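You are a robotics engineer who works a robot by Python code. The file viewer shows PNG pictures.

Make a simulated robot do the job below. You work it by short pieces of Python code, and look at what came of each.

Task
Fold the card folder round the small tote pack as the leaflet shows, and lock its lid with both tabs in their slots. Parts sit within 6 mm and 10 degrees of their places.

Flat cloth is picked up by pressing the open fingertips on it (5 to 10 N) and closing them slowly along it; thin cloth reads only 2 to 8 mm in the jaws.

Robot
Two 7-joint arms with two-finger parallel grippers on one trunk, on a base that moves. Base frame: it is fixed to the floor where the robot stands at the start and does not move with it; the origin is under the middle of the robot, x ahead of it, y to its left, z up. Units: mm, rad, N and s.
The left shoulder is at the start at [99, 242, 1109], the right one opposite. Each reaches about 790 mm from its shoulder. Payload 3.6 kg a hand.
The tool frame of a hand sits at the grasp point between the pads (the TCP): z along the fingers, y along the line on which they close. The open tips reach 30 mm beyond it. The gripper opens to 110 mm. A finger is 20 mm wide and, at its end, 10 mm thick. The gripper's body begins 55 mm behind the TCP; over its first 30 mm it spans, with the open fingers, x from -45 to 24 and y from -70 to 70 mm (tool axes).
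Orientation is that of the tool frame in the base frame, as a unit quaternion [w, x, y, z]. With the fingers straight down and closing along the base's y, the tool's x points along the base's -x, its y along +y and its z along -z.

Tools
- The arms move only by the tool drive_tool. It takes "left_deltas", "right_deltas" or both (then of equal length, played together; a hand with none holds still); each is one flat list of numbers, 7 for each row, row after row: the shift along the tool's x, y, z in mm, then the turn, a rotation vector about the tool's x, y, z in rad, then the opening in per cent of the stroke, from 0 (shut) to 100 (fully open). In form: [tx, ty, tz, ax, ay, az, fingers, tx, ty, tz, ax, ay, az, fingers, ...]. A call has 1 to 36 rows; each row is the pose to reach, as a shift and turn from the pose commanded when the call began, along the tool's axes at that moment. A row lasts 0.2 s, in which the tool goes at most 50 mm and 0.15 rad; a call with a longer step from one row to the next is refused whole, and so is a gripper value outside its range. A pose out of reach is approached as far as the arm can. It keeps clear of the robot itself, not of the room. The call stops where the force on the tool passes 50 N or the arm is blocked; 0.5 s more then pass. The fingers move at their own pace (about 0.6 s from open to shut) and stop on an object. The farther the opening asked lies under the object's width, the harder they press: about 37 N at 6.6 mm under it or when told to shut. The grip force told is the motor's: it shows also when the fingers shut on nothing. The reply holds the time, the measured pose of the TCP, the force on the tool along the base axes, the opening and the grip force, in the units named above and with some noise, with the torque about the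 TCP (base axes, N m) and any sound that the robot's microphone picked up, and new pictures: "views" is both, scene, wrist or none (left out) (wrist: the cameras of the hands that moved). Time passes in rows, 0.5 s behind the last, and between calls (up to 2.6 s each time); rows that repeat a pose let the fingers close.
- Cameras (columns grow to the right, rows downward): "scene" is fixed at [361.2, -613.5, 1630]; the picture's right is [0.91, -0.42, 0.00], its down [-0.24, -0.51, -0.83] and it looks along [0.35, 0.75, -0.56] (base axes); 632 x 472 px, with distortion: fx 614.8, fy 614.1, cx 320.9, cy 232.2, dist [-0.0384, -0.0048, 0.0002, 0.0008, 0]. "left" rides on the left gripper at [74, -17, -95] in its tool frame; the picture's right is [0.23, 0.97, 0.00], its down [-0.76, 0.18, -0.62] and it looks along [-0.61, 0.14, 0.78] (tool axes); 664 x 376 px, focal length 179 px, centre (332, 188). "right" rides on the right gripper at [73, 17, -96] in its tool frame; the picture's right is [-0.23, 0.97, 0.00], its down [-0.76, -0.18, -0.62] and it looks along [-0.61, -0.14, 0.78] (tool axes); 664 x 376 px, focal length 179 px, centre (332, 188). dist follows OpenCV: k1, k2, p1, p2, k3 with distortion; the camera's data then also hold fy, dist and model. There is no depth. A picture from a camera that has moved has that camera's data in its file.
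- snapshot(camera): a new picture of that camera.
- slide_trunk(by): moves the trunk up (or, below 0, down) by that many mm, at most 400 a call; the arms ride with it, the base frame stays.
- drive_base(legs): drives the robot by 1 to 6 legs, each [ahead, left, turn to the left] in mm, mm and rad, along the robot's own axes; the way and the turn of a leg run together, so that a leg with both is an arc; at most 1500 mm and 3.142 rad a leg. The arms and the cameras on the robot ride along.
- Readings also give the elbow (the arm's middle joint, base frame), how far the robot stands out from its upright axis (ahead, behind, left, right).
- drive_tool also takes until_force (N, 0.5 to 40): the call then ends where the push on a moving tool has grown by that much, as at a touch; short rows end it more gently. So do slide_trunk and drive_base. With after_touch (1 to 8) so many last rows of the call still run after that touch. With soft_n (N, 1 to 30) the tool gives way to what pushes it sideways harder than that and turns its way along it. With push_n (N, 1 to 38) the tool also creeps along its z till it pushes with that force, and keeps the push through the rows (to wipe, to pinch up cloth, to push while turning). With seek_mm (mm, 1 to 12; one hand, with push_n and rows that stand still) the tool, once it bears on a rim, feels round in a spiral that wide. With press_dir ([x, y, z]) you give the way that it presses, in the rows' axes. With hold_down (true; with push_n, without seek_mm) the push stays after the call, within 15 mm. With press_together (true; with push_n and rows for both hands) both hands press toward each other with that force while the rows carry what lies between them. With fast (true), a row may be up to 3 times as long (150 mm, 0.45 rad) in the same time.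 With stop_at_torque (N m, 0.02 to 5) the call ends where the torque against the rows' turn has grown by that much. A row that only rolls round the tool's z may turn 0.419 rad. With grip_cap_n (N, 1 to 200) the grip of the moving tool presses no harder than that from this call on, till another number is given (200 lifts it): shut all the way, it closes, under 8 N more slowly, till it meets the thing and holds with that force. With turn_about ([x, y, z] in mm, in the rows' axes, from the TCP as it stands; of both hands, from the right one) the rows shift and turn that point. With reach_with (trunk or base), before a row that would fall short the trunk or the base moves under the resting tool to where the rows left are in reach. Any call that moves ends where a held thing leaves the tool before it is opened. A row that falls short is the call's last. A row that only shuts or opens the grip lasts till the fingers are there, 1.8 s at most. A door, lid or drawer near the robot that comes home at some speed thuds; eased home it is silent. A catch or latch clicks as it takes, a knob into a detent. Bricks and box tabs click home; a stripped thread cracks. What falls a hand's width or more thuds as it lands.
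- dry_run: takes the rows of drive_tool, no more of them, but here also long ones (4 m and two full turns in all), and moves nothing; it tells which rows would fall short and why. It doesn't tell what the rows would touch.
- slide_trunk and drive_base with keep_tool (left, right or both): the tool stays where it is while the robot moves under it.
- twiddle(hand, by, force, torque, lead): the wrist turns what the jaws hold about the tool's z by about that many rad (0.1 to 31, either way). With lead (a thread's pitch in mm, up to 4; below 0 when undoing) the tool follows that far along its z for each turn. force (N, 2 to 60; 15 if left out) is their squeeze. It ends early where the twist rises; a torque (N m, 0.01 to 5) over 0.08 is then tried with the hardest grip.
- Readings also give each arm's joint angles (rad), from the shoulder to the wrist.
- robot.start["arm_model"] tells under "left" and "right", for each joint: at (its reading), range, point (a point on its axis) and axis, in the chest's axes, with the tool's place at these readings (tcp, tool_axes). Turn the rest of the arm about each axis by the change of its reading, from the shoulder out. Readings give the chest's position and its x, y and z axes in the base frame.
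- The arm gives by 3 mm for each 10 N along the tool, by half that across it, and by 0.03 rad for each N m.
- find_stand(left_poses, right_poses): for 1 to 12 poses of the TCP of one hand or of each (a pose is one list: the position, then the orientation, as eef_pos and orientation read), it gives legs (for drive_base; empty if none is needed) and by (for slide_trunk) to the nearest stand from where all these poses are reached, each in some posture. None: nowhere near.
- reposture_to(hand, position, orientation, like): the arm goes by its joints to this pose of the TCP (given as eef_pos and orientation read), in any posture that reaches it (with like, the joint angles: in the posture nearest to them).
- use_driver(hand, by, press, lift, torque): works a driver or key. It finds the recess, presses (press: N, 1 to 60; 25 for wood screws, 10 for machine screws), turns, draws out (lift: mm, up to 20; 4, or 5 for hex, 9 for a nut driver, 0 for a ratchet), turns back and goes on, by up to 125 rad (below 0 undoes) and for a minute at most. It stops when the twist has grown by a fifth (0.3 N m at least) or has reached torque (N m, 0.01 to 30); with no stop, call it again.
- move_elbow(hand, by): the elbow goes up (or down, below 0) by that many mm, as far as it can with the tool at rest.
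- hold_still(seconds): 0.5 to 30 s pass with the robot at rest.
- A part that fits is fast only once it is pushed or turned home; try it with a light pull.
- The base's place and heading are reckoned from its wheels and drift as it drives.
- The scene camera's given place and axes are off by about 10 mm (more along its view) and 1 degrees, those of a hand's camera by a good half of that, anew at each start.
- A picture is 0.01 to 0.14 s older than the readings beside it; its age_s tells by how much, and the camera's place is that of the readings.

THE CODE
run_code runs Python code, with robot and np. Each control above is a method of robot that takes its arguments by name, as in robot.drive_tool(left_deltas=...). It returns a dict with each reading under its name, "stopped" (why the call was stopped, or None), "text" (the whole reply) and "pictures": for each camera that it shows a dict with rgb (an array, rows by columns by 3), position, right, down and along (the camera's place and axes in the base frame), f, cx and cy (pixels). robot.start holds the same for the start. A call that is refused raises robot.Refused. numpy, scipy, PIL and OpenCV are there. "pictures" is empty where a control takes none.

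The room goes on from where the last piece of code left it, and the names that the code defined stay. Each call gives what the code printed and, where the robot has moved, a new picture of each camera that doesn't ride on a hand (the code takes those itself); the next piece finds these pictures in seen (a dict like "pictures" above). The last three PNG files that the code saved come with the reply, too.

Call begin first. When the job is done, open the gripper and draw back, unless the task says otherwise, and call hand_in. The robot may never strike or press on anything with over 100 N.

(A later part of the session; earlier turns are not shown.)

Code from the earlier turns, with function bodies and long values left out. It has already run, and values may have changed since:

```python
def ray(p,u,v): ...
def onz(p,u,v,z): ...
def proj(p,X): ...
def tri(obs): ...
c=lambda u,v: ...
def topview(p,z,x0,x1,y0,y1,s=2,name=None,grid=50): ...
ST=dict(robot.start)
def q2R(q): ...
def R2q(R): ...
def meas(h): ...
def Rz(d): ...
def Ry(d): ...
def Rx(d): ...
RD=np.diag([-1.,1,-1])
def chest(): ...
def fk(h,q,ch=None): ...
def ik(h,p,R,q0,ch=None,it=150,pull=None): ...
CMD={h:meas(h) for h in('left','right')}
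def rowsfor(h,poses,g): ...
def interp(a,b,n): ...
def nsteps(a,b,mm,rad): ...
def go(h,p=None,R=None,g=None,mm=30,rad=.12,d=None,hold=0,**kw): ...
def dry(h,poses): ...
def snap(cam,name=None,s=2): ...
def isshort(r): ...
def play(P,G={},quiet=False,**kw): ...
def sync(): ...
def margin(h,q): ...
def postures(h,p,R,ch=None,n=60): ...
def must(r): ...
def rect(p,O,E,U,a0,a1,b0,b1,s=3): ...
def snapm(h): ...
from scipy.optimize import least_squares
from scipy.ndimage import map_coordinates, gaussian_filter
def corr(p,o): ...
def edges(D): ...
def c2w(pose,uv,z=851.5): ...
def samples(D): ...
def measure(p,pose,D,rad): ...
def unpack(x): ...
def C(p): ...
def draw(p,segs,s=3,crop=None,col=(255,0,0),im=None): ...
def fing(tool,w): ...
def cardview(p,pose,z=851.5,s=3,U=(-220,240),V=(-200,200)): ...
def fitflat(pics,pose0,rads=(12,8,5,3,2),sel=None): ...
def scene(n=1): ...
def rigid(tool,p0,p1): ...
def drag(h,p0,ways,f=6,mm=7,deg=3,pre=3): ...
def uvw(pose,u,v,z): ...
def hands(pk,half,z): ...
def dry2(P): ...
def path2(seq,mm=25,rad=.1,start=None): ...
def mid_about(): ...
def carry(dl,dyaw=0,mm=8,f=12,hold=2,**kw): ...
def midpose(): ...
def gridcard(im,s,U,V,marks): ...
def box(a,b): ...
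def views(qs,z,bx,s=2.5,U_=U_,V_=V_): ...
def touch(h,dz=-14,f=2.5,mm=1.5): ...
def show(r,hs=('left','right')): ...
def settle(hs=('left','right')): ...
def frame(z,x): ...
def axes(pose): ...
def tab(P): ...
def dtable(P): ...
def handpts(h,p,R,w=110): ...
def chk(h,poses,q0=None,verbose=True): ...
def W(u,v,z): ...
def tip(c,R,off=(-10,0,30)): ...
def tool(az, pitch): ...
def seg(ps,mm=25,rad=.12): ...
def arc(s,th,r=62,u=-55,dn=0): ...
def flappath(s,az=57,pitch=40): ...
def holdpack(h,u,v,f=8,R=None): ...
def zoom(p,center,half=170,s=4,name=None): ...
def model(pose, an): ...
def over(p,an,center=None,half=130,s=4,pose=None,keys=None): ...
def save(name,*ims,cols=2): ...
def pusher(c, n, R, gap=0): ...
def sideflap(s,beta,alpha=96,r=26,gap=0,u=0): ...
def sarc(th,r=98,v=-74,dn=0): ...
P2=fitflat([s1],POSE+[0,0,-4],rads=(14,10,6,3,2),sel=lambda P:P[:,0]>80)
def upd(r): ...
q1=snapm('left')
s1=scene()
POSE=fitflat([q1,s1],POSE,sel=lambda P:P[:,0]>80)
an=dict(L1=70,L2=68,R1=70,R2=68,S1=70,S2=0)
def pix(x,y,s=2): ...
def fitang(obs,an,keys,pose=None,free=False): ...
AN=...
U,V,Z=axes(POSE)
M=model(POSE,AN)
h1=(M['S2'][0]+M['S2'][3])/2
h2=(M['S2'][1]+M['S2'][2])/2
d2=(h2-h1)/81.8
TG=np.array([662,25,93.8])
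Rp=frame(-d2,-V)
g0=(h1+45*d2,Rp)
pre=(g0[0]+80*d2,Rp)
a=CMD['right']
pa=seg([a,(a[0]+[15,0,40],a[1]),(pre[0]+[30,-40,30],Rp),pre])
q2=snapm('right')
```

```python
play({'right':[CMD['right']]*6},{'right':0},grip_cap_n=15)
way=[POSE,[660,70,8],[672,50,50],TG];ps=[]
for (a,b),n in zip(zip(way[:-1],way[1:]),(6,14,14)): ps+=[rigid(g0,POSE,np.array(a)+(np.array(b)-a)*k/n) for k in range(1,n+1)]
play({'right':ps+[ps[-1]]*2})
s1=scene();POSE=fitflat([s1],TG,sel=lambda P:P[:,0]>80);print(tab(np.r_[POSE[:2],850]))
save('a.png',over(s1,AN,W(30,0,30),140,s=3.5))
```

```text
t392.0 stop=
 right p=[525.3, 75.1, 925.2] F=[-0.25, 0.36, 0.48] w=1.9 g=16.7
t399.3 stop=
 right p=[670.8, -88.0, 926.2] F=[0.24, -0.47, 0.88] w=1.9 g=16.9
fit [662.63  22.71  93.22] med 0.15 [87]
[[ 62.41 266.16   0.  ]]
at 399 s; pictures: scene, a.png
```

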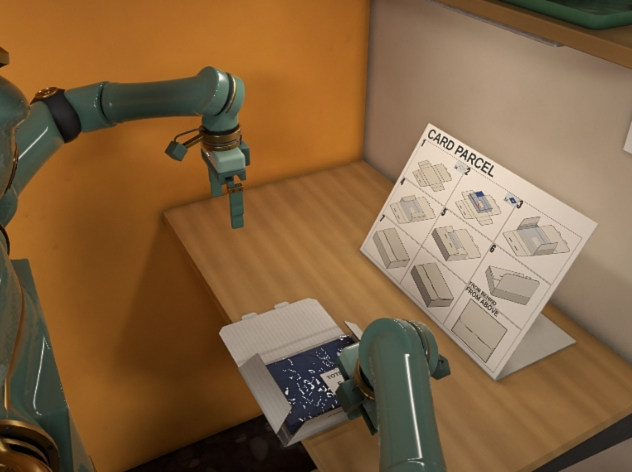

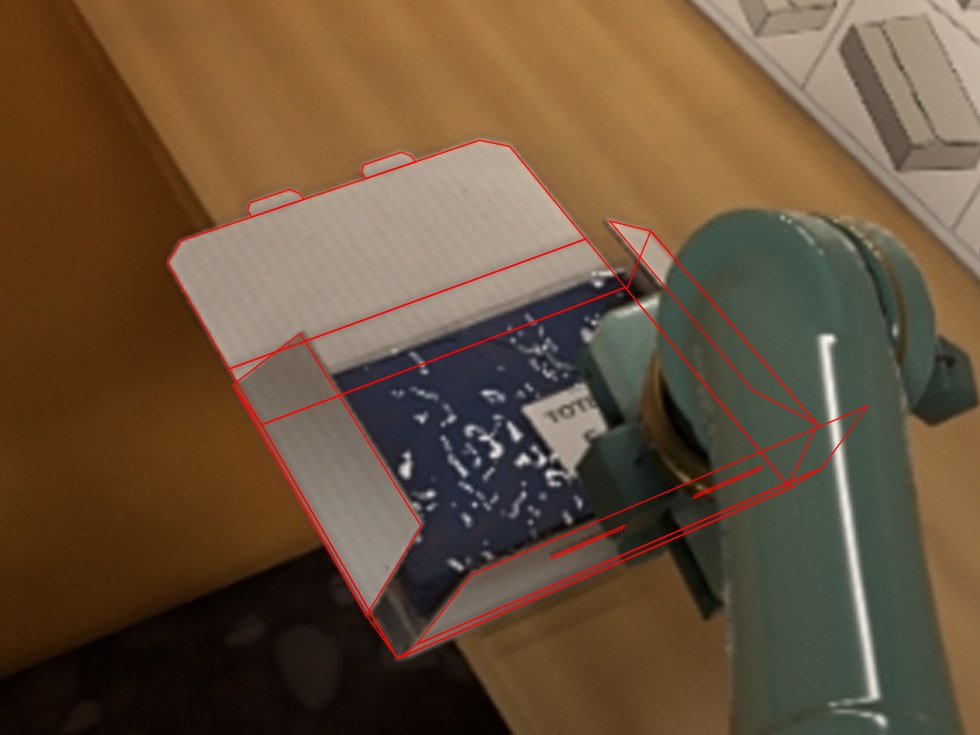

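```python
U,V,Z=axes(POSE)
play({'right':[CMD['right']]*3},{'right':35},quiet=True)
go('right',d=-85*CMD['right'][1][:,2],quiet=True,grip_cap_n=200)
def slotflap(beta,alpha=92,r=48,gap=0,v=0,pitch=55):
    a,b=np.radians(alpha),np.radians(beta);e=-U
    h1=W(-73.8,v,1)+38.5*(e*np.cos(a)+Z*np.sin(a));d=e*np.cos(b)+Z*np.sin(b);n=-e*np.sin(b)+Z*np.cos(b)
    return pusher(h1+r*d,n,tool(0,pitch),gap+1)
st=slotflap(64,58,r=58,gap=18,pitch=42)
a=CMD['right'];m1=(W(-190,0,140),tool(0,50))
pa=seg([a,m1,(st[0]-25*U+15*Z,st[1]),st])
PB=[slotflap(b,min(b-6,92),r=np.interp(b,[66,130],[58,48]),pitch=np.interp(b,[66,160],[42,55])) for b in range(66,181,5)]
chk('right',pa+PB);dry('right',pa+PB[::3])
```

```text
right err 0.3 margin 0.4 clear arm/hand/wall [114.  76. 685.] q [ 1.66  0.52 -1.77  1.63  2.08 -0.93 -0.35] elbow [ 543. -379. 1147.]
every row is in reach
at 401 s; pictures: scene
```

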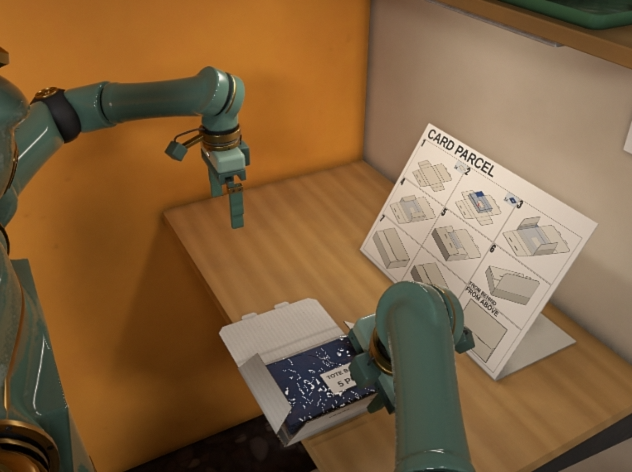

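```python
go('right',d=15*Z,quiet=True)
go('right',*m1,quiet=True)
play({'right':seg([CMD['right'],(st[0]-25*U+15*Z,st[1])])},{'right':0},quiet=True)
RH=tool(180-360,78)
go('left',W(70,0,170),RH,g=0,quiet=True)
settle()
go('left',*tip(W(48,0,42),RH,(0,0,30)),quiet=True,hold=1,mm=20);touch('left',-18)
play({'left':[CMD['left']]*4},push_n=9,hold_down=True)
play({'right':seg([CMD['right'],st],mm=8)},quiet=True)
r=play({'right':seg([CMD['right'],PB[0]],mm=5)+PB[1:12]+[PB[11]]*3},until_force=7)
s1=scene();q1=snap('left');q1['h']='left';q2=snap('right');q2['h']='right'
an=dict(AN,S1=90,S2=32)
save('a.png',over(q1,an,s=2),over(q2,an,s=2),cols=1)
```

```text
t413.6 stop=stopped in row 10 (left hand): the force on the tool changed by as much as 
 left p=[658.1, 77.8, 911.1] F=[0.0, 0.5, 1.1] w=0.0 g=27.6
t414.6 stop=
 left p=[658.5, 77.3, 910.6] F=[-1.09, 1.89, 7.82] w=0.0 g=28.1
 !! left_still pressing with: 9
t421.3 stop=
 right p=[667.1, -50.2, 958.5] F=[0.39, -4.93, 1.6] w=0.1 g=28.8
 !! left_still pressing with: 9
at 421 s; pictures: scene, a.png
```

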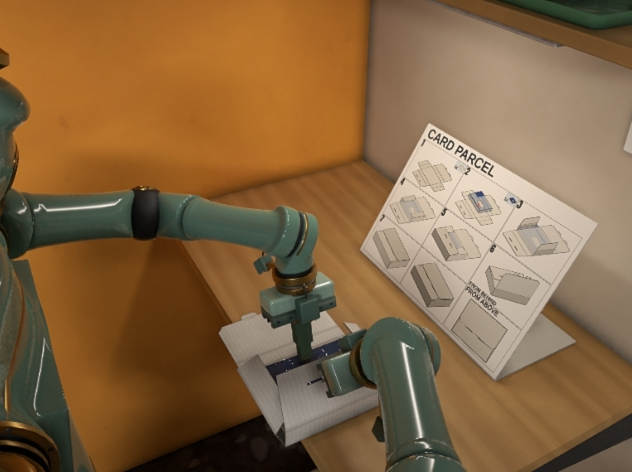

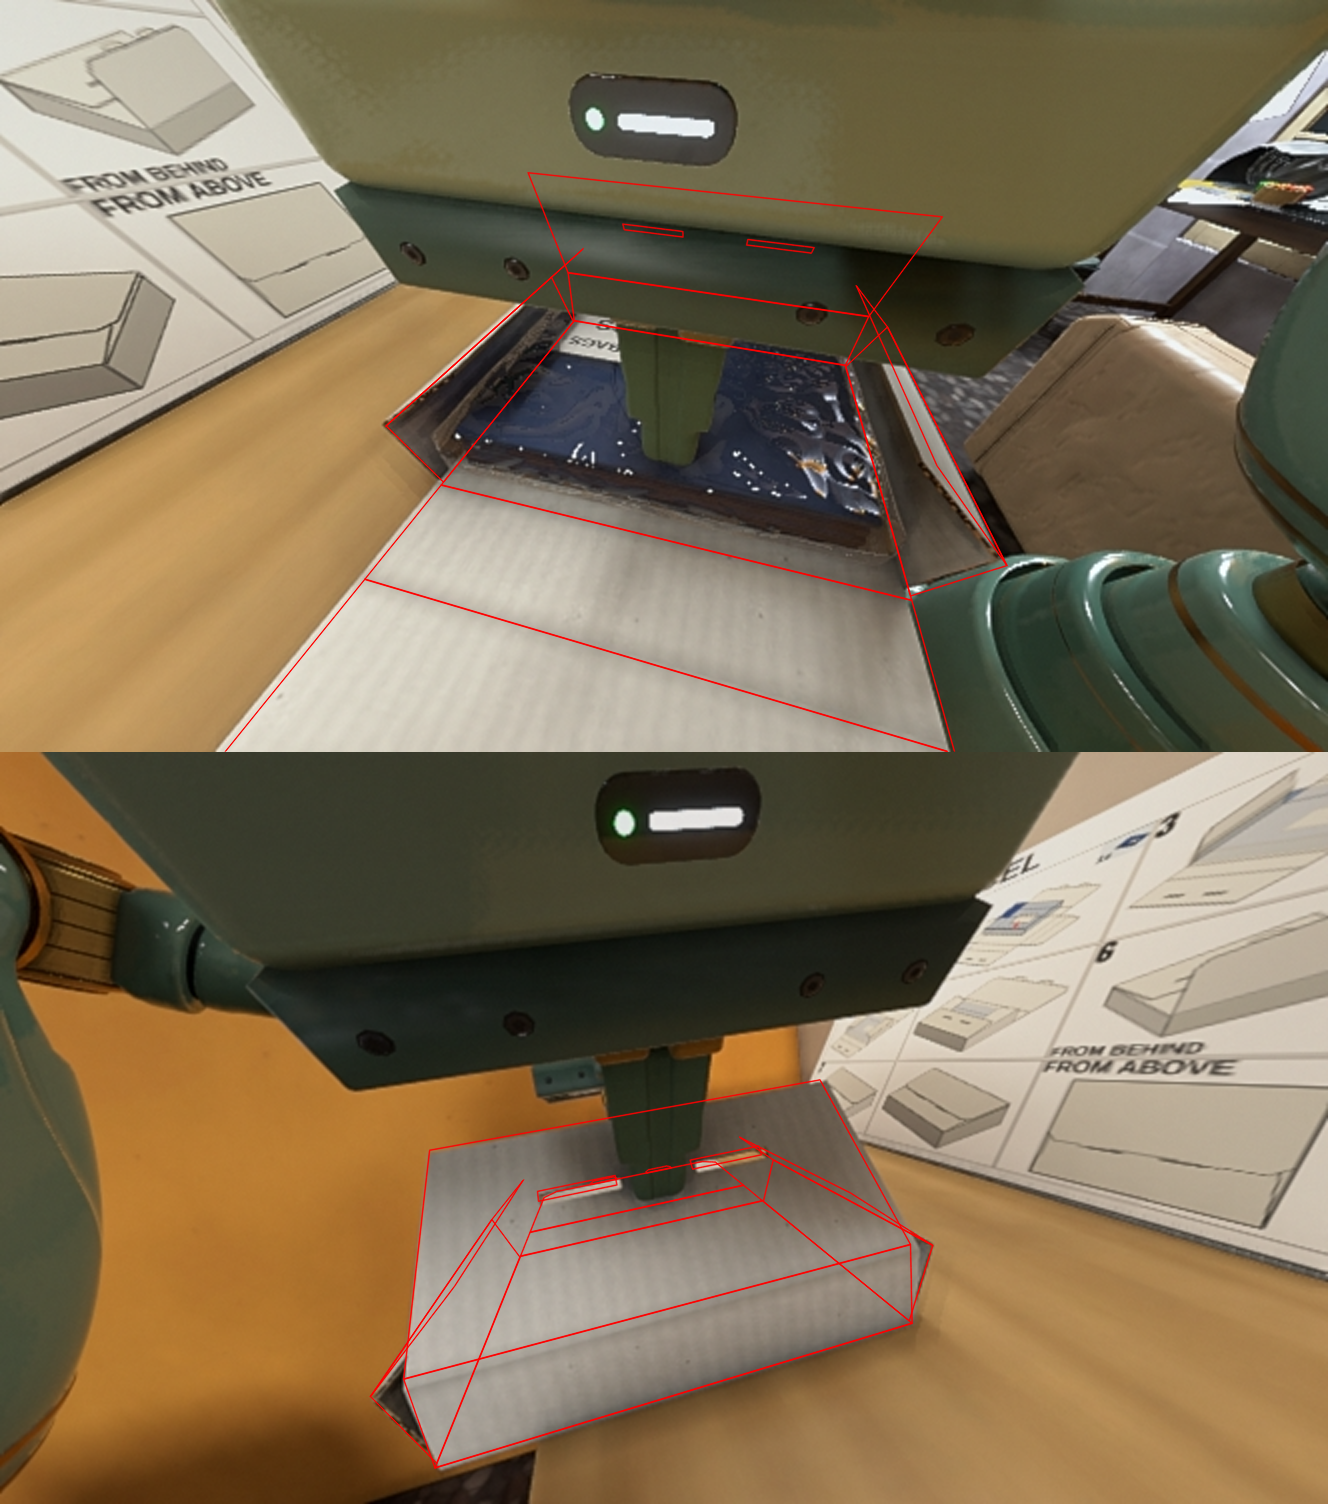

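```python
PB=[slotflap(b,np.interp(b,[121,135,160,180],[90,86,87,91]),r=48,pitch=np.interp(b,[66,160],[42,55])) for b in range(124,149,3)]
r=play({'right':PB+[PB[-1]]*3},until_force=6)
s1=scene();q1=snap('left');q1['h']='left';q2=snap('right');q2['h']='right'
an=dict(AN,S1=87,S2=61,L1=76,L2=76,R1=76,R2=76)
save('a.png',over(q1,an,s=2)[250:650],over(q2,an,s=2)[250:],cols=1)
```

```text
t423.9 stop=
 right p=[667.3, -30.0, 942.7] F=[-0.43, -2.79, 3.27] w=0.1 g=28.4
 !! left_still pressing with: 9
at 424 s; pictures: scene, a.png
```

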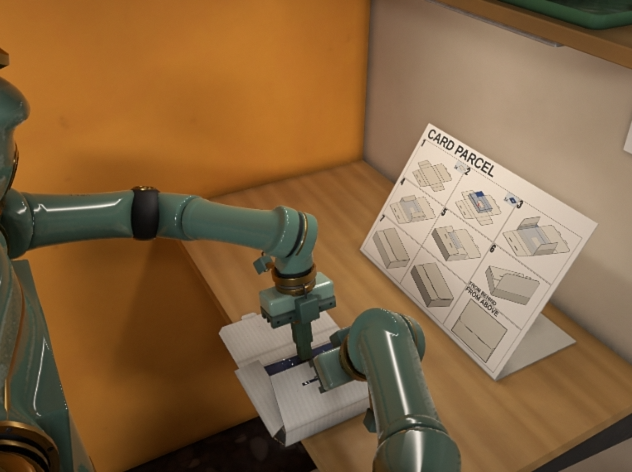

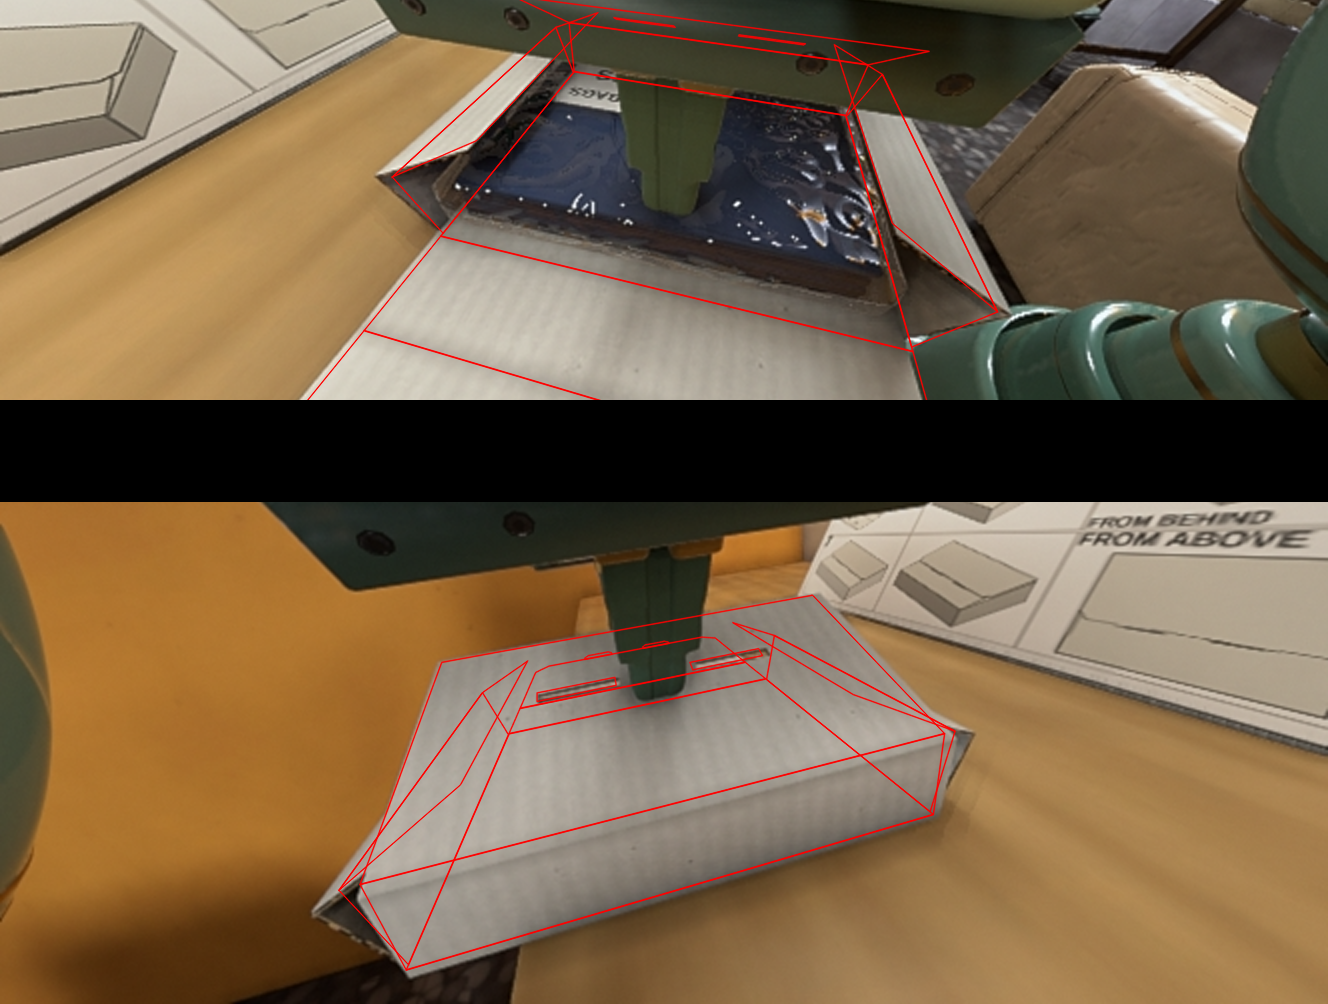

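```python
an=fitang([(q1,'L1',1,pix(1008,565)),(q1,'L2',1,pix(896,476)),(q1,'R1',1,pix(376,426)),(q1,'R2',1,pix(470,396)),(q2,'L1',2,pix(312,662)),(q2,'R1',2,pix(974,481)),(q2,'S2',1,pix(440,409)),(q2,'S2',2,pix(819,342)),(q2,'S1',1,pix(358,638))],an,['L1','L2','R1','R2','S1','S2'])
def wallpush(s,alpha,u=45,gap=0,R=None,r=27):
    a=np.radians(alpha);e=s*V;d=e*np.cos(a)+Z*np.sin(a);n=-e*np.sin(a)+Z*np.cos(a)
    return d,n
RN=tool(-125,60);RF=tool(-180,60)
def wallpose(s,v,z,R,u=48):
    # fingertips' centre at height z, their side touching the plane at |v|
    return pusher(W(u,s*v,z),-s*V,R)
CMD['left']=meas('left')
for s,R in((1,tool(180,70)),(-1,tool(180,70)),(-1,tool(-160,65))):
    pa=seg([CMD['left'],(CMD['left'][0]+70*Z,CMD['left'][1]),wallpose(s,130,100,R),wallpose(s,130,18,R),wallpose(s,100,22,R)])
    chk('left',pa);dry('left',pa)
```

```text
{'L1': np.float64(65.9), 'L2': np.float64(90.4), 'R1': np.float64(63.0), 'R2': np.float64(94.1), 'S1': np.float64(84.5), 'S2': np.float64(62.5)} [] [-3.2 -2.1 -2.3 -4.6 -1.1 -0.8  2.  -1.7 -3.4  6.5  1.6  0.1  0.9 -0.2
  2.1  0.3  1.   0.1]
left err 0.0 margin 0.25 clear arm/hand/wall [110.  90. 192.] q [ 1.1   0.65 -1.16  2.1   1.79 -1.77  0.26] elbow [ 423.  396. 1024.]
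every row is in reach
left err 0.2 margin 0.47 clear arm/hand/wall [100.  84. 257.] q [ 1.33  0.21 -1.03  0.95  1.84 -1.79 -0.43] elbow [ 504.  274. 1064.]
every row is in reach
left err 0.0 margin 0.63 clear arm/hand/wall [ 95.  73. 257.] q [ 1.25  0.32 -1.02  1.18  1.71 -1.61 -0.08] elbow [ 486.  307. 1044.]
every row is in reach
at 424 s; pictures: scene
```

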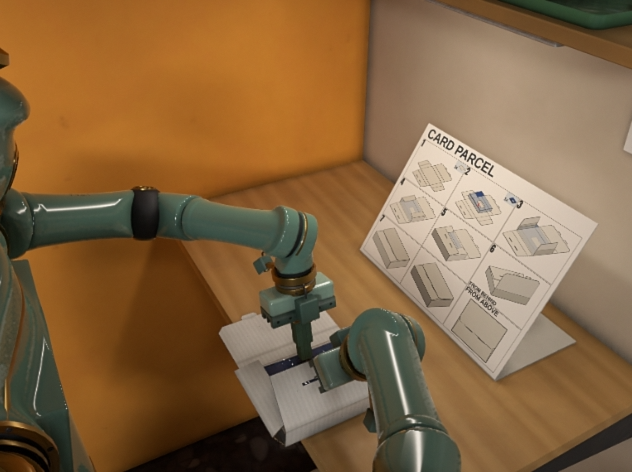

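```python
RW=tool(180,60)
def tuck(s,vend=99.5,u=5,f=6):
    a=CMD['left'];up=(np.r_[a[0][:2],max(a[0][2],850+125)],a[1])
    play({'left':seg([a,up,wallpose(s,135,100,RW,u+15)],mm=20)},quiet=True);settle(['left'])
    play({'left':seg([CMD['left'],wallpose(s,130,20,RW,u)],mm=8)},until_force=4,quiet=True)
    r=play({'left':seg([CMD['left'],wallpose(s,vend,22,RW,u)],mm=2.5)+[wallpose(s,vend,22,RW,u)]*3},until_force=f)
    show(r,['right']);sA=scene()
    play({'left':seg([CMD['left'],wallpose(s,128,24,RW,u)],mm=5)},quiet=True)
    return sA
sA=tuck(1);sB=scene();q2=snap('right');q2['h']='right'
an2=dict(an,L1=88,L2=72)
save('a.png',over(sA,an2,W(0,30,30),100,s=3.3),over(sB,an2,W(0,30,30),100,s=3.3))
save('b.png',over(q2,an2,s=2)[250:])
```

```text
t434.4 stop=
 left p=[553.3, 35.6, 896.6] F=[-0.52, 0.26, 0.15] w=0.0 g=28.3
t434.4 stop=
 right p=[666.3, -30.0, 941.2] F=[0.53, -0.07, 2.91] w=0.1 g=29.0
at 436 s; pictures: scene, a.png, b.png
```

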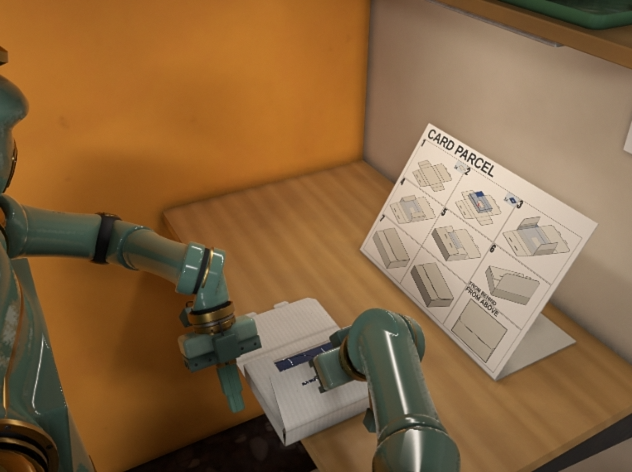

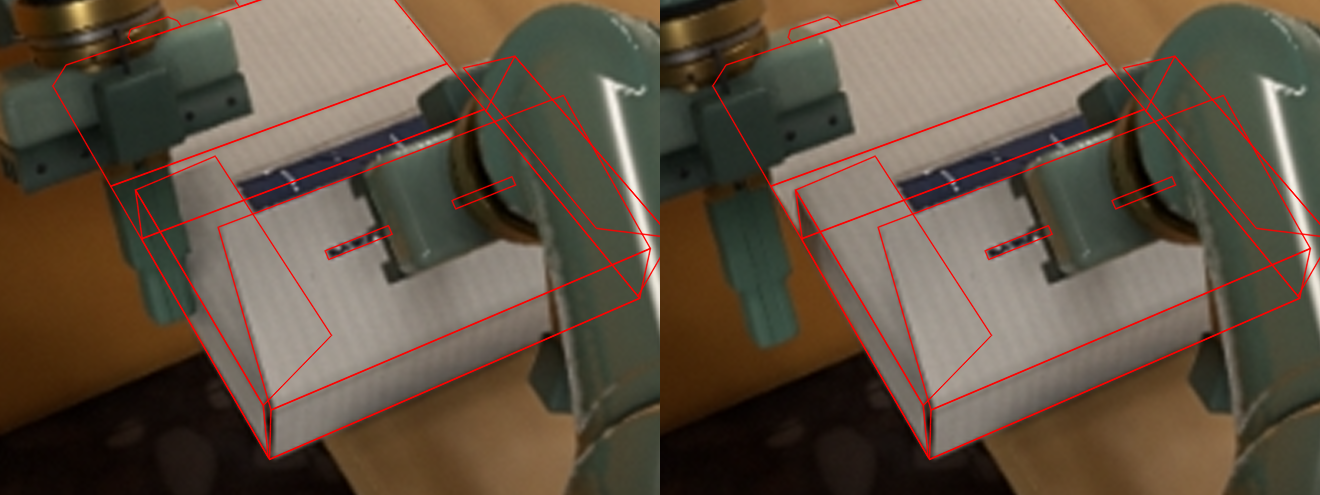

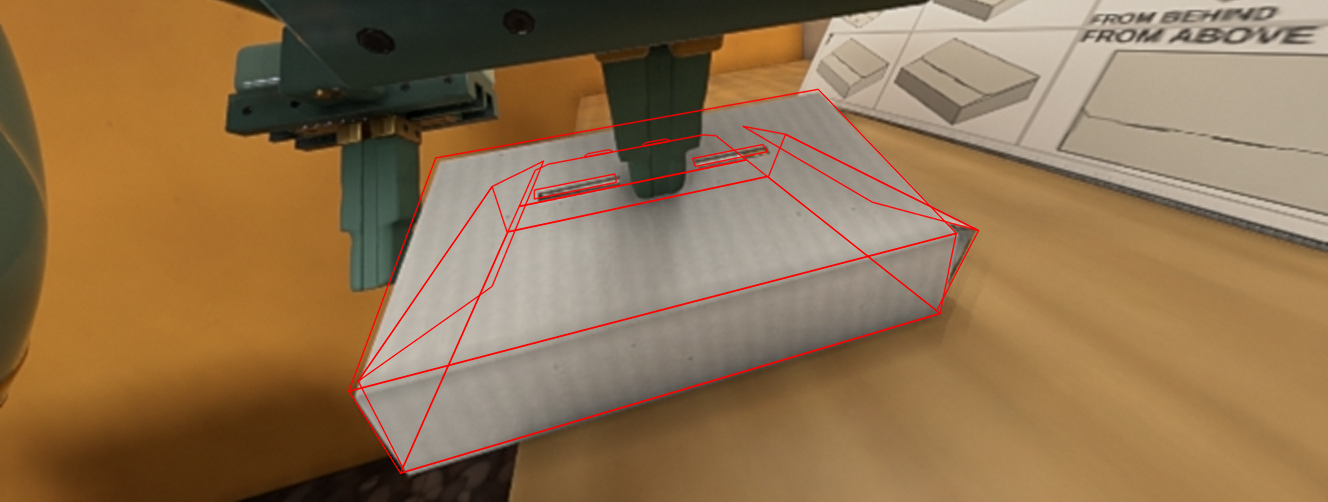

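```python
RW=tool(-172,60)
sA=tuck(-1,u=10);q1=snap('left');q1['h']='left';q2=snap('right');q2['h']='right'
an2=dict(an,L1=88,L2=72,R1=88,R2=72)
save('a.png',over(q1,an2,s=2)[250:],over(q2,an2,s=2)[250:],cols=1)
```

```text
t447.9 stop=
 left p=[770.5, 54.1, 896.4] F=[0.56, -0.25, 0.86] w=0.0 g=27.6
t447.9 stop=
 right p=[666.1, -30.1, 942.0] F=[-0.16, 0.14, 1.96] w=0.1 g=28.9
at 449 s; pictures: scene, a.png
```

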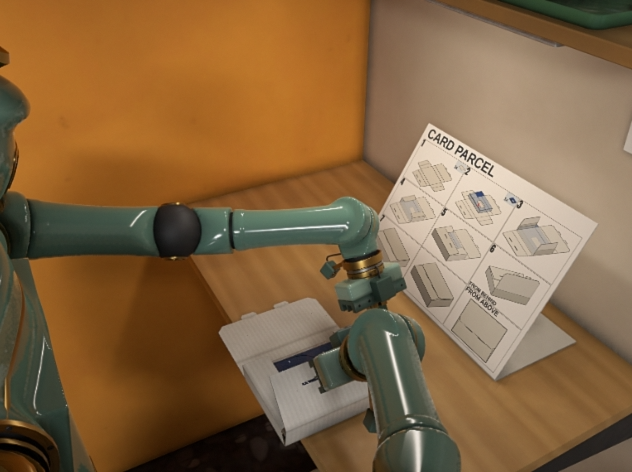

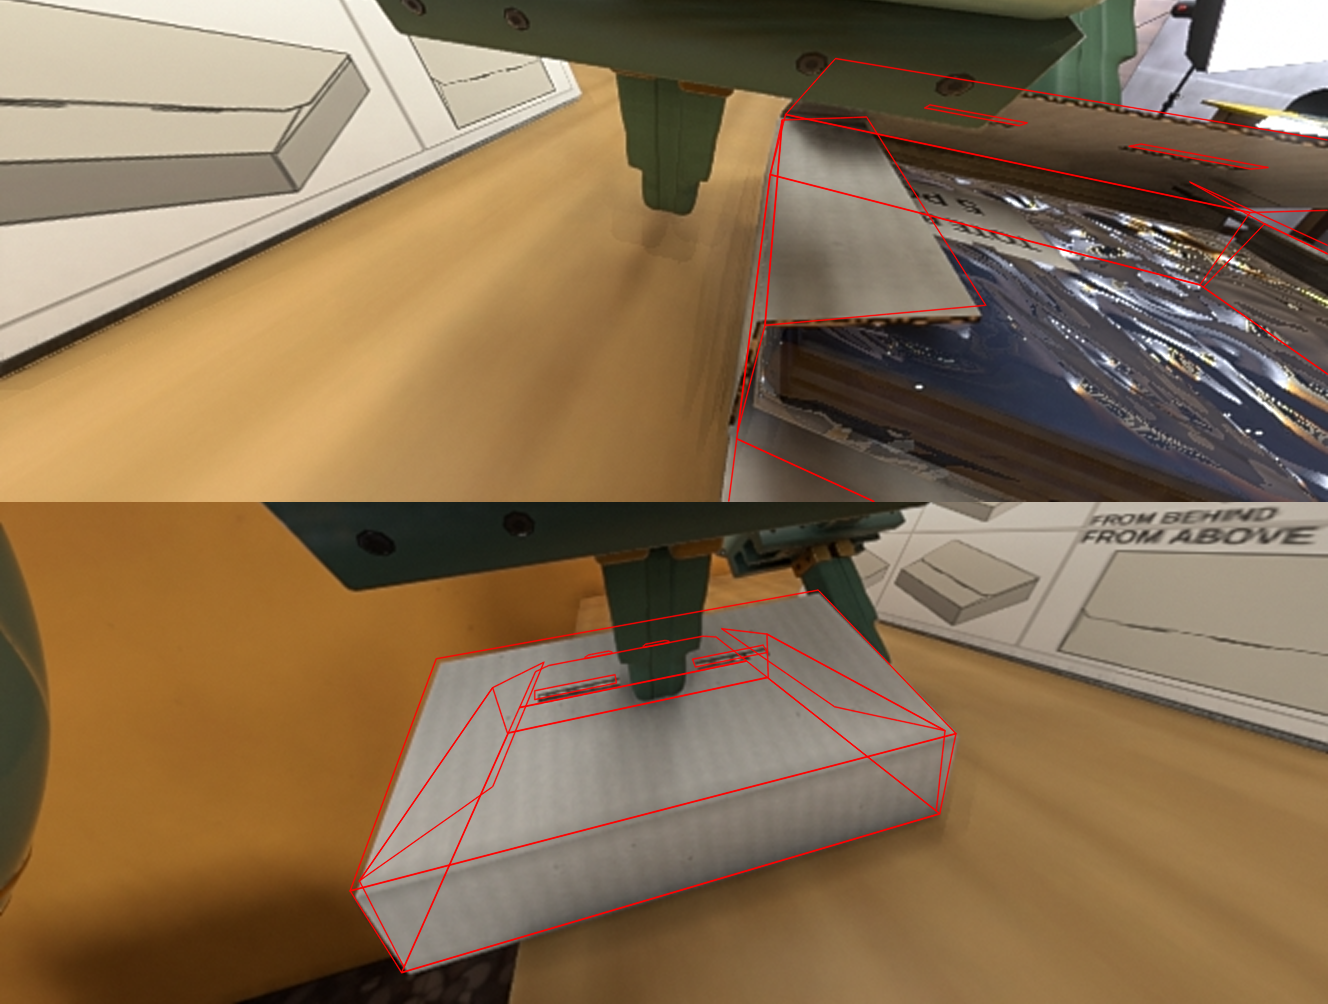

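```python
play({'left':seg([CMD['left'],wallpose(-1,135,110,RW,40),wallpose(-1,20,120,tool(180,62),110)],mm=20)},quiet=True)
print(CMD['right'][0],meas('right')[0])
p1=slotflap(148,83,r=34,pitch=53)
PB=seg([CMD['right'],p1],mm=3)+[slotflap(b,np.interp(b,[148,170],[83,92]),r=35,pitch=55) for b in range(151,179,3)]
r=play({'right':PB+[PB[-1]]*3},until_force=14)
q1=snap('left');q1['h']='left';q2=snap('right');q2['h']='right'
an2=dict(an,L1=88,L2=90,R1=88,R2=90,S1=90,S2=86)
save('a.png',over(q1,an2,s=2)[250:],over(q2,an2,s=2)[250:],cols=1)
```

```text
[665.68 -31.51 940.47] [666.2 -30.2 942. ]
t456.2 stop=
 right p=[666.3, -31.2, 922.3] F=[-0.48, -0.15, 3.32] w=0.1 g=28.9
at 456 s; pictures: scene, a.png
```

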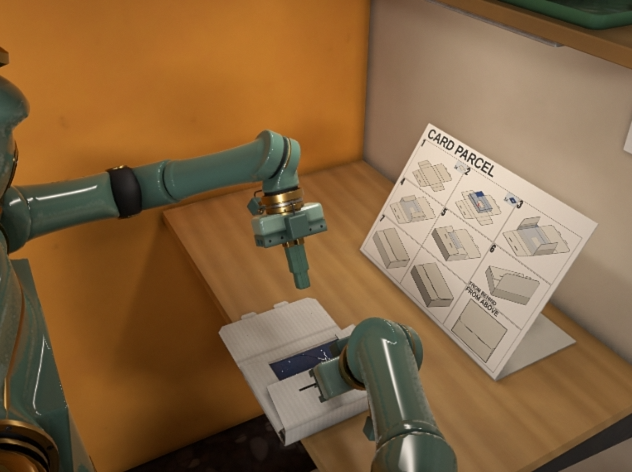

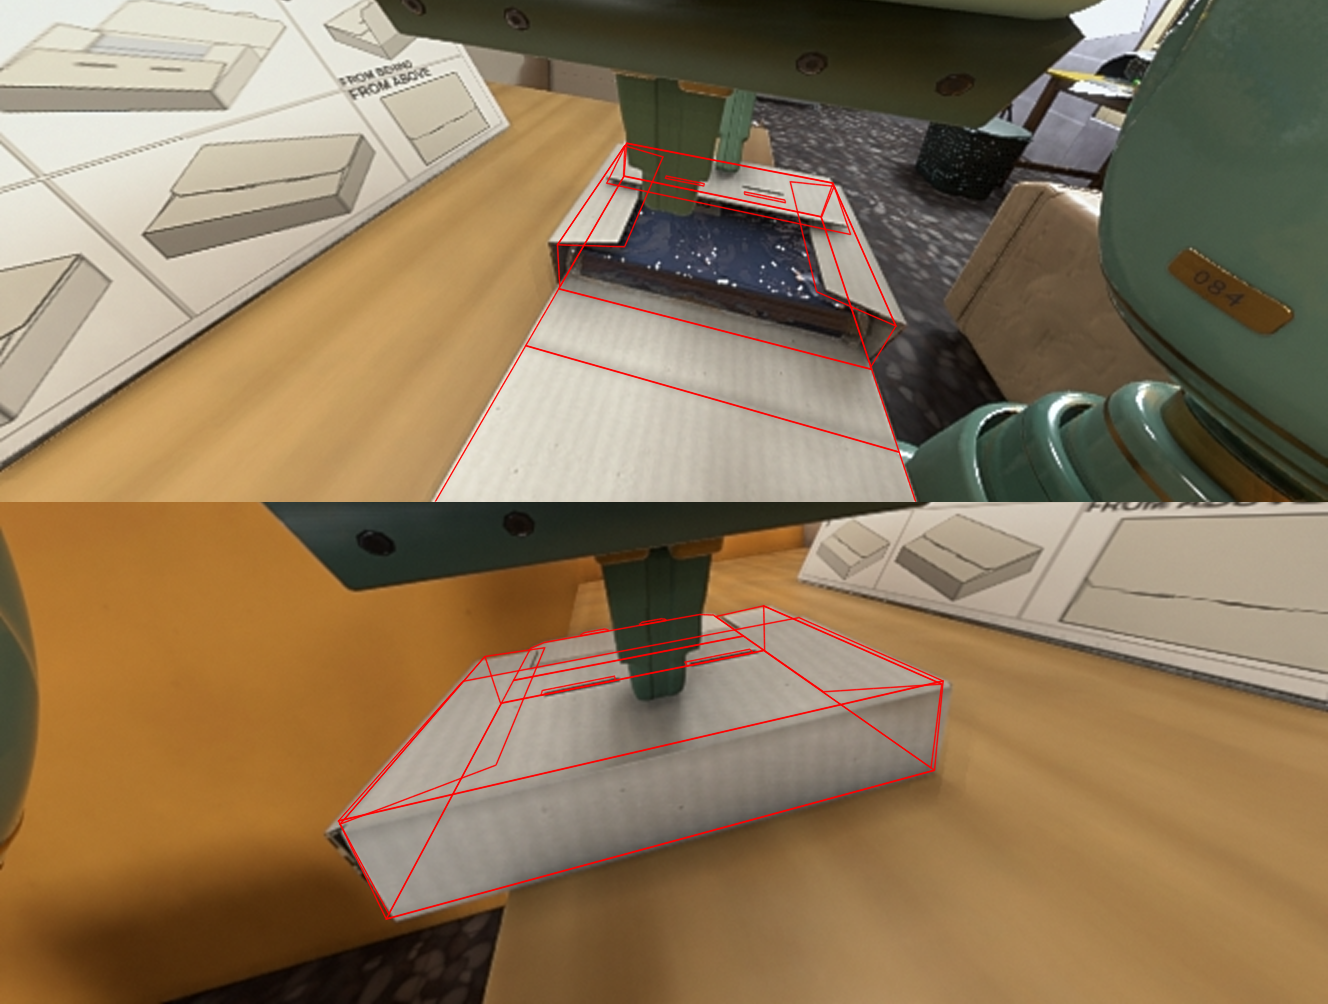

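```python
RW=tool(-172,60);sA=tuck(-1,98.5,u=10)
RW=tool(180,60);sA=tuck(1,98.5,u=5)
play({'left':seg([CMD['left'],wallpose(1,135,110,RW,40),tip(W(70,10,110),tool(180,72))],mm=20)},{'left':[0]*8+[100]},quiet=True)
q1=snapm('left');q2=snap('right');q2['h']='right';s1=scene()
POSE=fitflat([q1,s1],POSE,sel=lambda P:P[:,0]>80);U,V,Z=axes(POSE)
an2=dict(an,L1=90,L2=88,R1=90,R2=88,S1=90,S2=86)
save('a.png',over(q1,an2,s=2)[250:],over(q2,an2,s=2)[250:],cols=1)
```

```text
t465.9 stop=
 left p=[767.3, 53.2, 898.7] F=[2.18, 1.0, -1.31] w=0.0 g=27.8
t465.9 stop=
 right p=[665.7, -31.6, 922.3] F=[-1.65, 0.04, 2.2] w=0.1 g=28.3
t479.2 stop=
 left p=[551.0, 34.7, 899.7] F=[-0.11, -0.28, -0.41] w=0.0 g=28.2
t479.2 stop=
 right p=[666.0, -31.6, 922.5] F=[-0.15, -0.22, 2.22] w=0.1 g=28.7
fit [663.38  24.39  94.79] med 0.1 [15, 80]
at 484 s; pictures: scene, a.png
```

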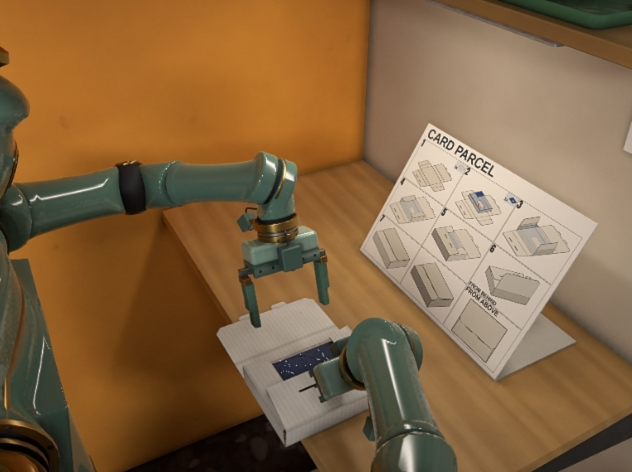

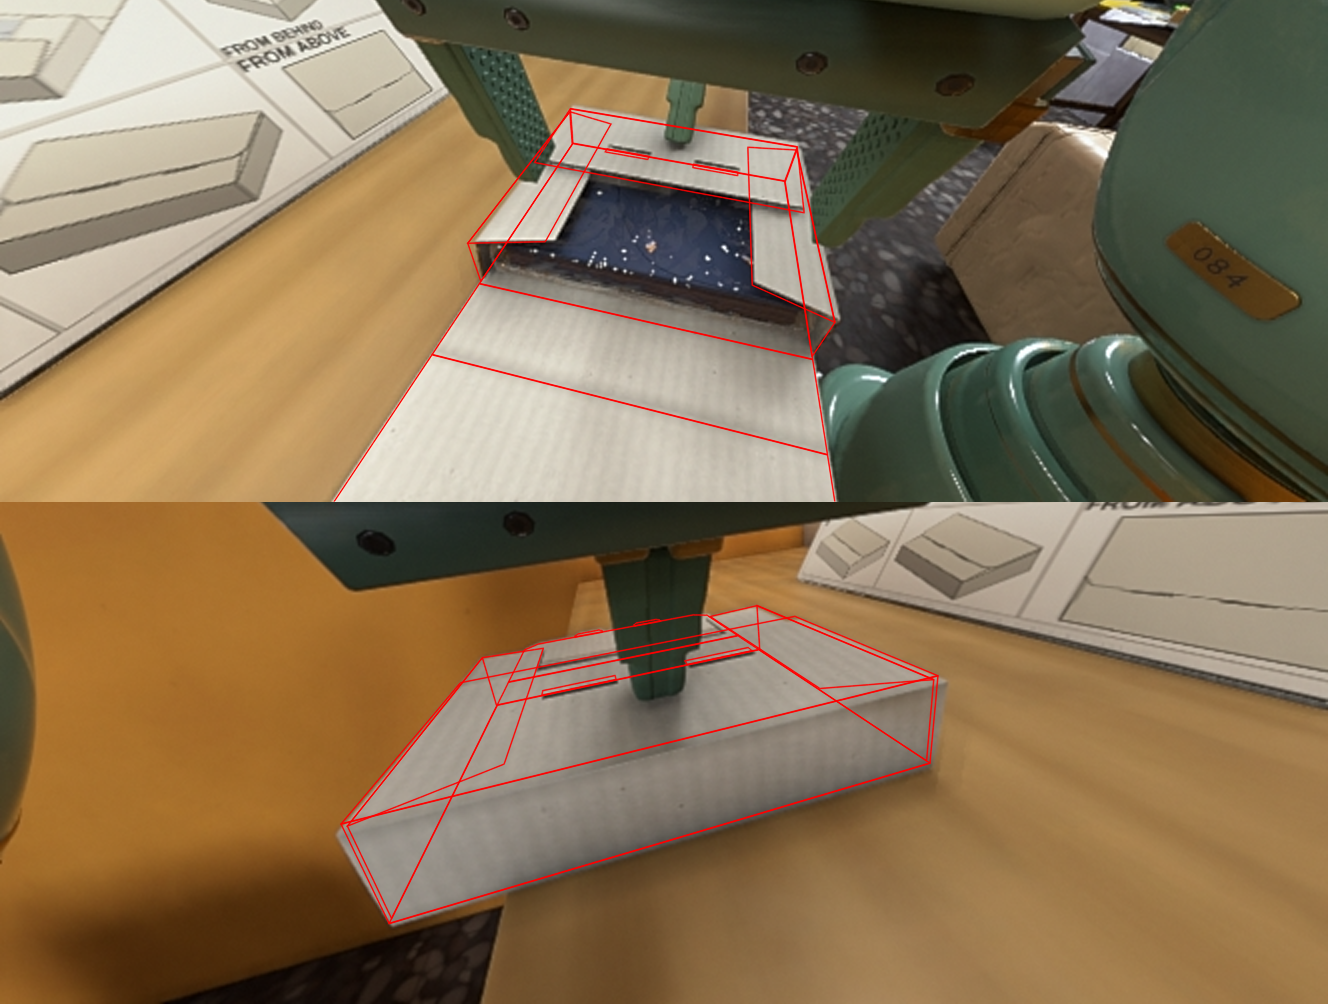

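```python
Rf=tool(-138,40)
def larc(th,r=110,v=None):
    t=np.radians(th);v=np.interp(th,[25,60],[83,55]) if v is None else v
    return tip(W(73.8,v,1)+r*(U*np.cos(t)+Z*np.sin(t))+2*(U*np.sin(t)-Z*np.cos(t)),Rf)
A=[tip(W(195,130,90),Rf),tip(W(200,130,-26),Rf),tip(W(184,83,-26),Rf)]
B=[larc(th) for th in range(0,61,5)]
pa=seg([CMD['left'],A[0]])
q_=chk('left',pa+seg(A)+B);dry('left',pa[::2]+seg(A,40)+B[::2])
def dirn(a): return U*np.cos(np.radians(a))+Z*np.sin(np.radians(a))
def tabpose(h2,ang,e): 
    R=frame(-dirn(ang),V);return (h2+dirn(ang)*(e+30),R)
for v in(33,-33):
    ps=[tabpose(W(73.8,v,1)+136.6*dirn(np.interp(a,[33,130],[33,15])),a,5.5) for a in range(33,135,8)]
    chk('left',seg([B[-1],ps[0]],30,.2)+ps,q_);dry('left',seg([CMD['left'],ps[0]],30,.2)+ps)
```

```text
left err 14.7 margin 0.03 clear arm/hand/wall [65. 31. 58.] q [ 0.8   1.19 -0.92  2.39  1.16 -0.92  0.6 ] elbow [ 293.  499. 1073.]
every row is in reach
left err 0.0 margin 0.2 clear arm/hand/wall [100.  63.  87.] q [ 1.74  0.4  -1.95  1.69  2.26 -2.37  2.21] elbow [ 508.  328. 1167.]
every row is in reach
left err 0.1 margin 0.24 clear arm/hand/wall [100.  63.  90.] q [ 1.72  0.3  -1.93  1.37  2.16 -2.3   1.93] elbow [ 517.  301. 1160.]
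every row is in reach
at 484 s; pictures: scene
```

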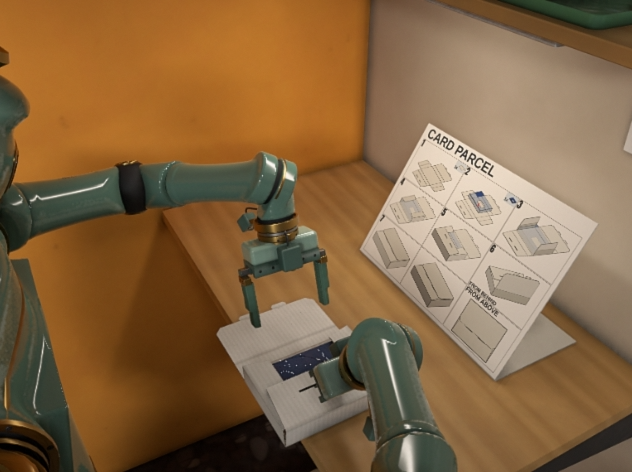

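```python
Rf=tool(-143,40)
A=[tip(W(200,125,50),Rf),tip(W(200,128,-26),Rf),tip(W(184,83,-26),Rf)]
B=[larc(th) for th in range(0,61,5)]
pa=seg([CMD['left'],tip(W(170,70,90),tool(-160,55)),A[0]])
chk('left',pa+seg(A)+B)
play({'left':pa},{'left':0},quiet=True);settle(['left'])
play({'left':seg([CMD['left'],A[1]],mm=8)},until_force=4,quiet=True)
play({'left':seg([CMD['left'],A[2]],mm=5)},until_force=4)
r=play({'left':seg([CMD['left'],B[0]],mm=4)+B[1:]+[B[-1]]*3},until_force=4);show(r,['right'])
sA=scene()
play({'left':[larc(th,r=110+(60-th)*1.7,v=55) for th in range(57,34,-3)]},quiet=True)
sB=scene()
save('a.png',over(sA,dict(an2,D1=53,D2=12),W(70,0,40),110,s=3),over(sB,dict(an2,D1=33),W(70,0,40),110,s=3))
```

```text
left err 0.3 margin 0.1 clear arm/hand/wall [59. 21. 58.] q [ 0.68  1.15 -0.76  2.34  1.33 -0.95  0.37] elbow [ 288.  495. 1058.]
t493.0 stop=
 left p=[545.3, 224.3, 836.0] F=[0.4, -0.6, -1.2] w=0.0 g=28.5
t500.0 stop=
 left p=[579.2, 172.7, 958.1] F=[-0.51, 1.09, -0.73] w=0.0 g=28.9
t500.0 stop=
 right p=[666.1, -31.7, 922.5] F=[0.81, -0.91, 2.12] w=0.1 g=28.9
at 502 s; pictures: scene, a.png
```

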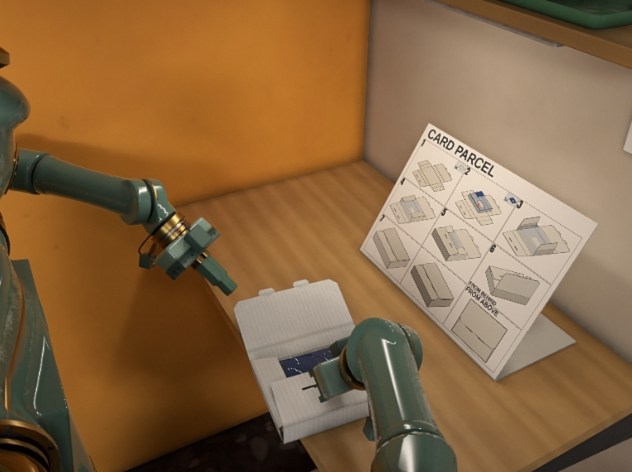

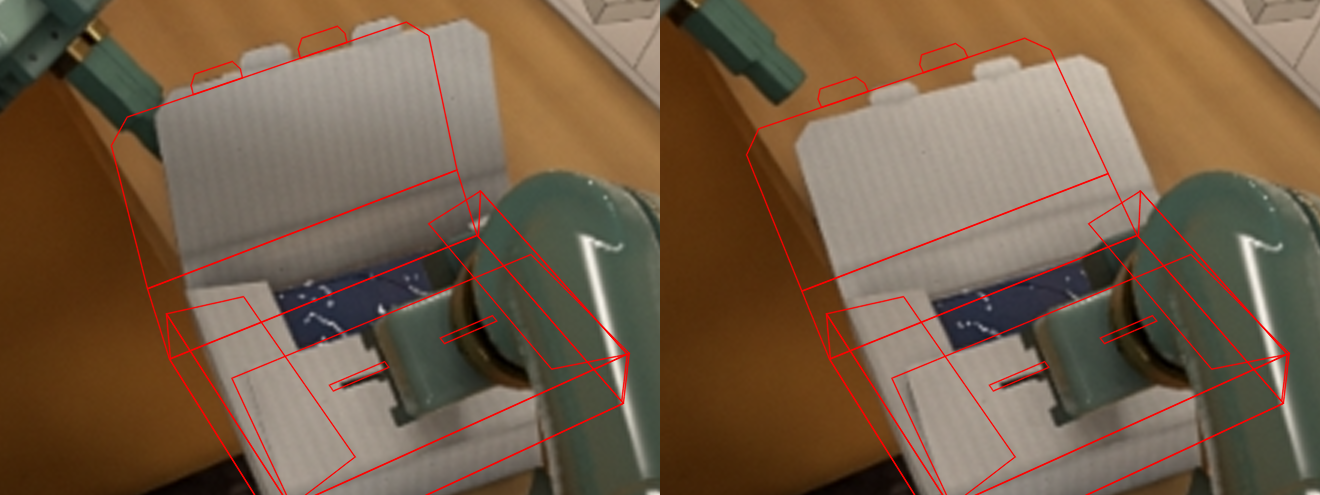

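```python
play({'left':seg([CMD['left'],tip(W(215,30,130),tool(-165,55)),tip(W(170,-20,125),tool(175,78))])},{'left':[0]*4+[100]},quiet=True)
q1=snapm('left');q2=snap('right');q2['h']='right';s1=scene(3)
def inpoly3(P,poly):
    n=np.cross(poly[1]-poly[0],poly[2]-poly[1]);n/=np.linalg.norm(n);ok=np.ones(len(P),bool)
    for i in range(len(poly)):
        e=poly[(i+1)%len(poly)]-poly[i];ok&=(np.cross(e,P-poly[i])@n)>-1.0*np.linalg.norm(e)
    return ok
EDG=[('D2',i) for i in(0,1,2,3,4)]+[(k,i) for k in('T1','T2') for i in(0,1,2,3,4)]+[('D1',0),('D1',2),('S2',0),('S2',1),('S2',2),('S1',0),('S1',2),('S1',3),('L2',0),('L2',1),('R2',0),('R2',1),('L1',3),('R1',3),('L1',1),('R1',1)]
def fit3(pics,pose,an,keys,rads=(10,6,4,2.5,2),E=EDG,fixpose=False,prior=0.02):
    x=np.r_[pose,[an.get(k,0) for k in keys]].astype(float);x0=x.copy()
    M0=model(pose,an);idx=[]
    for k,i in E:
        L=np.linalg.norm(M0[k][(i+1)%len(M0[k])]-M0[k][i]);n=max(1,int(L/4))
        idx+=[(k,i,(j+.5)/n) for j in range(n)]
    def pts(x):
        M=model(x[:3],dict(an,**dict(zip(keys,x[3:]))))
        A=np.array([M[k][i] for k,i,t in idx]);B=np.array([M[k][(i+1)%len(M[k])] for k,i,t in idx]);t=np.array([t for k,i,t in idx])[:,None]
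        return M,A+(B-A)*t,(B-A)/np.linalg.norm(B-A,axis=1)[:,None]
    Q=[C(p_) for p_ in pics];own=np.array([k for k,i,t in idx])
    for rad in rads:
        M,P,T=pts(x);OB=[]
        for q in Q:
            vis=(P-q['position'])@q['along']>15
            for k,poly in M.items():
                if k.startswith('slot'):continue
                n=np.cross(poly[1]-poly[0],poly[2]-poly[1]);n/=np.linalg.norm(n);d=P-q['position'];L=np.linalg.norm(d,axis=1)
                s=((poly[0]-q['position'])@n)/(d@n+1e-9);hit=(s>0)&((1-s)*L>2.5)&(own!=k)&inpoly3(q['position']+d*s[:,None],poly);vis&=~hit
            uv=proj(q,P);t=proj(q,P+.5*T)-uv;nn=np.c_[-t[:,1],t[:,0]];nn/=np.linalg.norm(nn,axis=1)[:,None]+1e-9
            ss=np.arange(-rad-2,rad+2.01,.25);X=uv[:,None]+nn[:,None]*ss[None,:,None];im=q['rgb'].astype(float)
            ch=[map_coordinates(im[...,k],[X[...,1],X[...,0]],order=1) for k in range(3)]
            g=np.abs(ch[2][:,:-4]-ch[2][:,4:]);g[:,:6]=0;g[:,-6:]=0;k=g.argmax(1)
            w=np.clip(g-.5*g.max(1)[:,None],0,None)*(np.abs(np.arange(g.shape[1])[None]-k[:,None])<5);s=(w*ss[2:-2]).sum(1)/(w.sum(1)+1e-9)
            green=((ch[1]>ch[0]-1)&(ch[1]>ch[2]+4)).any(1);H,Wd=im.shape[:2]
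            ok=vis&(g.max(1)>15)&~green&(uv[:,0]>6)&(uv[:,0]<Wd-6)&(uv[:,1]>6)&(uv[:,1]<H-6)
            OB.append((np.where(ok)[0],(uv+nn*s[:,None])[ok],nn[ok]))
        def res(x):
            P=pts(x)[1]
            return np.concatenate([((proj(q,P[i])-m)*n).sum(1) for q,(i,m,n) in zip(Q,OB) if len(i)]+[(x-x0)*np.r_[[100 if fixpose else prior]*3,[prior]*len(keys)]])
        s_=least_squares(res,x,loss='cauchy',f_scale=max(.6,rad/4));x=s_.x
    a=dict(an,**dict(zip(keys,x[3:].round(1))))
    print('fit3',x[:3],{k:float(a[k]) for k in keys},'med',np.median(np.abs(s_.fun)).round(2),[len(o[0]) for o in OB]);return x[:3],a
AN=dict(an2,D1=28,D2=0,S1=86,S2=90)
P3,AN=fit3([q1,q2,s1],[671,25,87.5],AN,['D1','D2','S1','S2','L1','L2','R1','R2'])
save('a.png',over(q1,AN,s=2,pose=P3)[250:],over(q2,AN,s=2,pose=P3)[250:],over(s1,AN,W(70,0,40),110,s=3,pose=P3),cols=1)
```

```text
fit3 [671.98  16.47  87.07] {'D1': 23.3, 'D2': 1.7, 'S1': 90.5, 'S2': 86.2, 'L1': 82.9, 'L2': 97.2, 'R1': 85.8, 'R2': 93.8} med 0.31 [212, 258, 259]
at 505 s; pictures: scene, a.png
```

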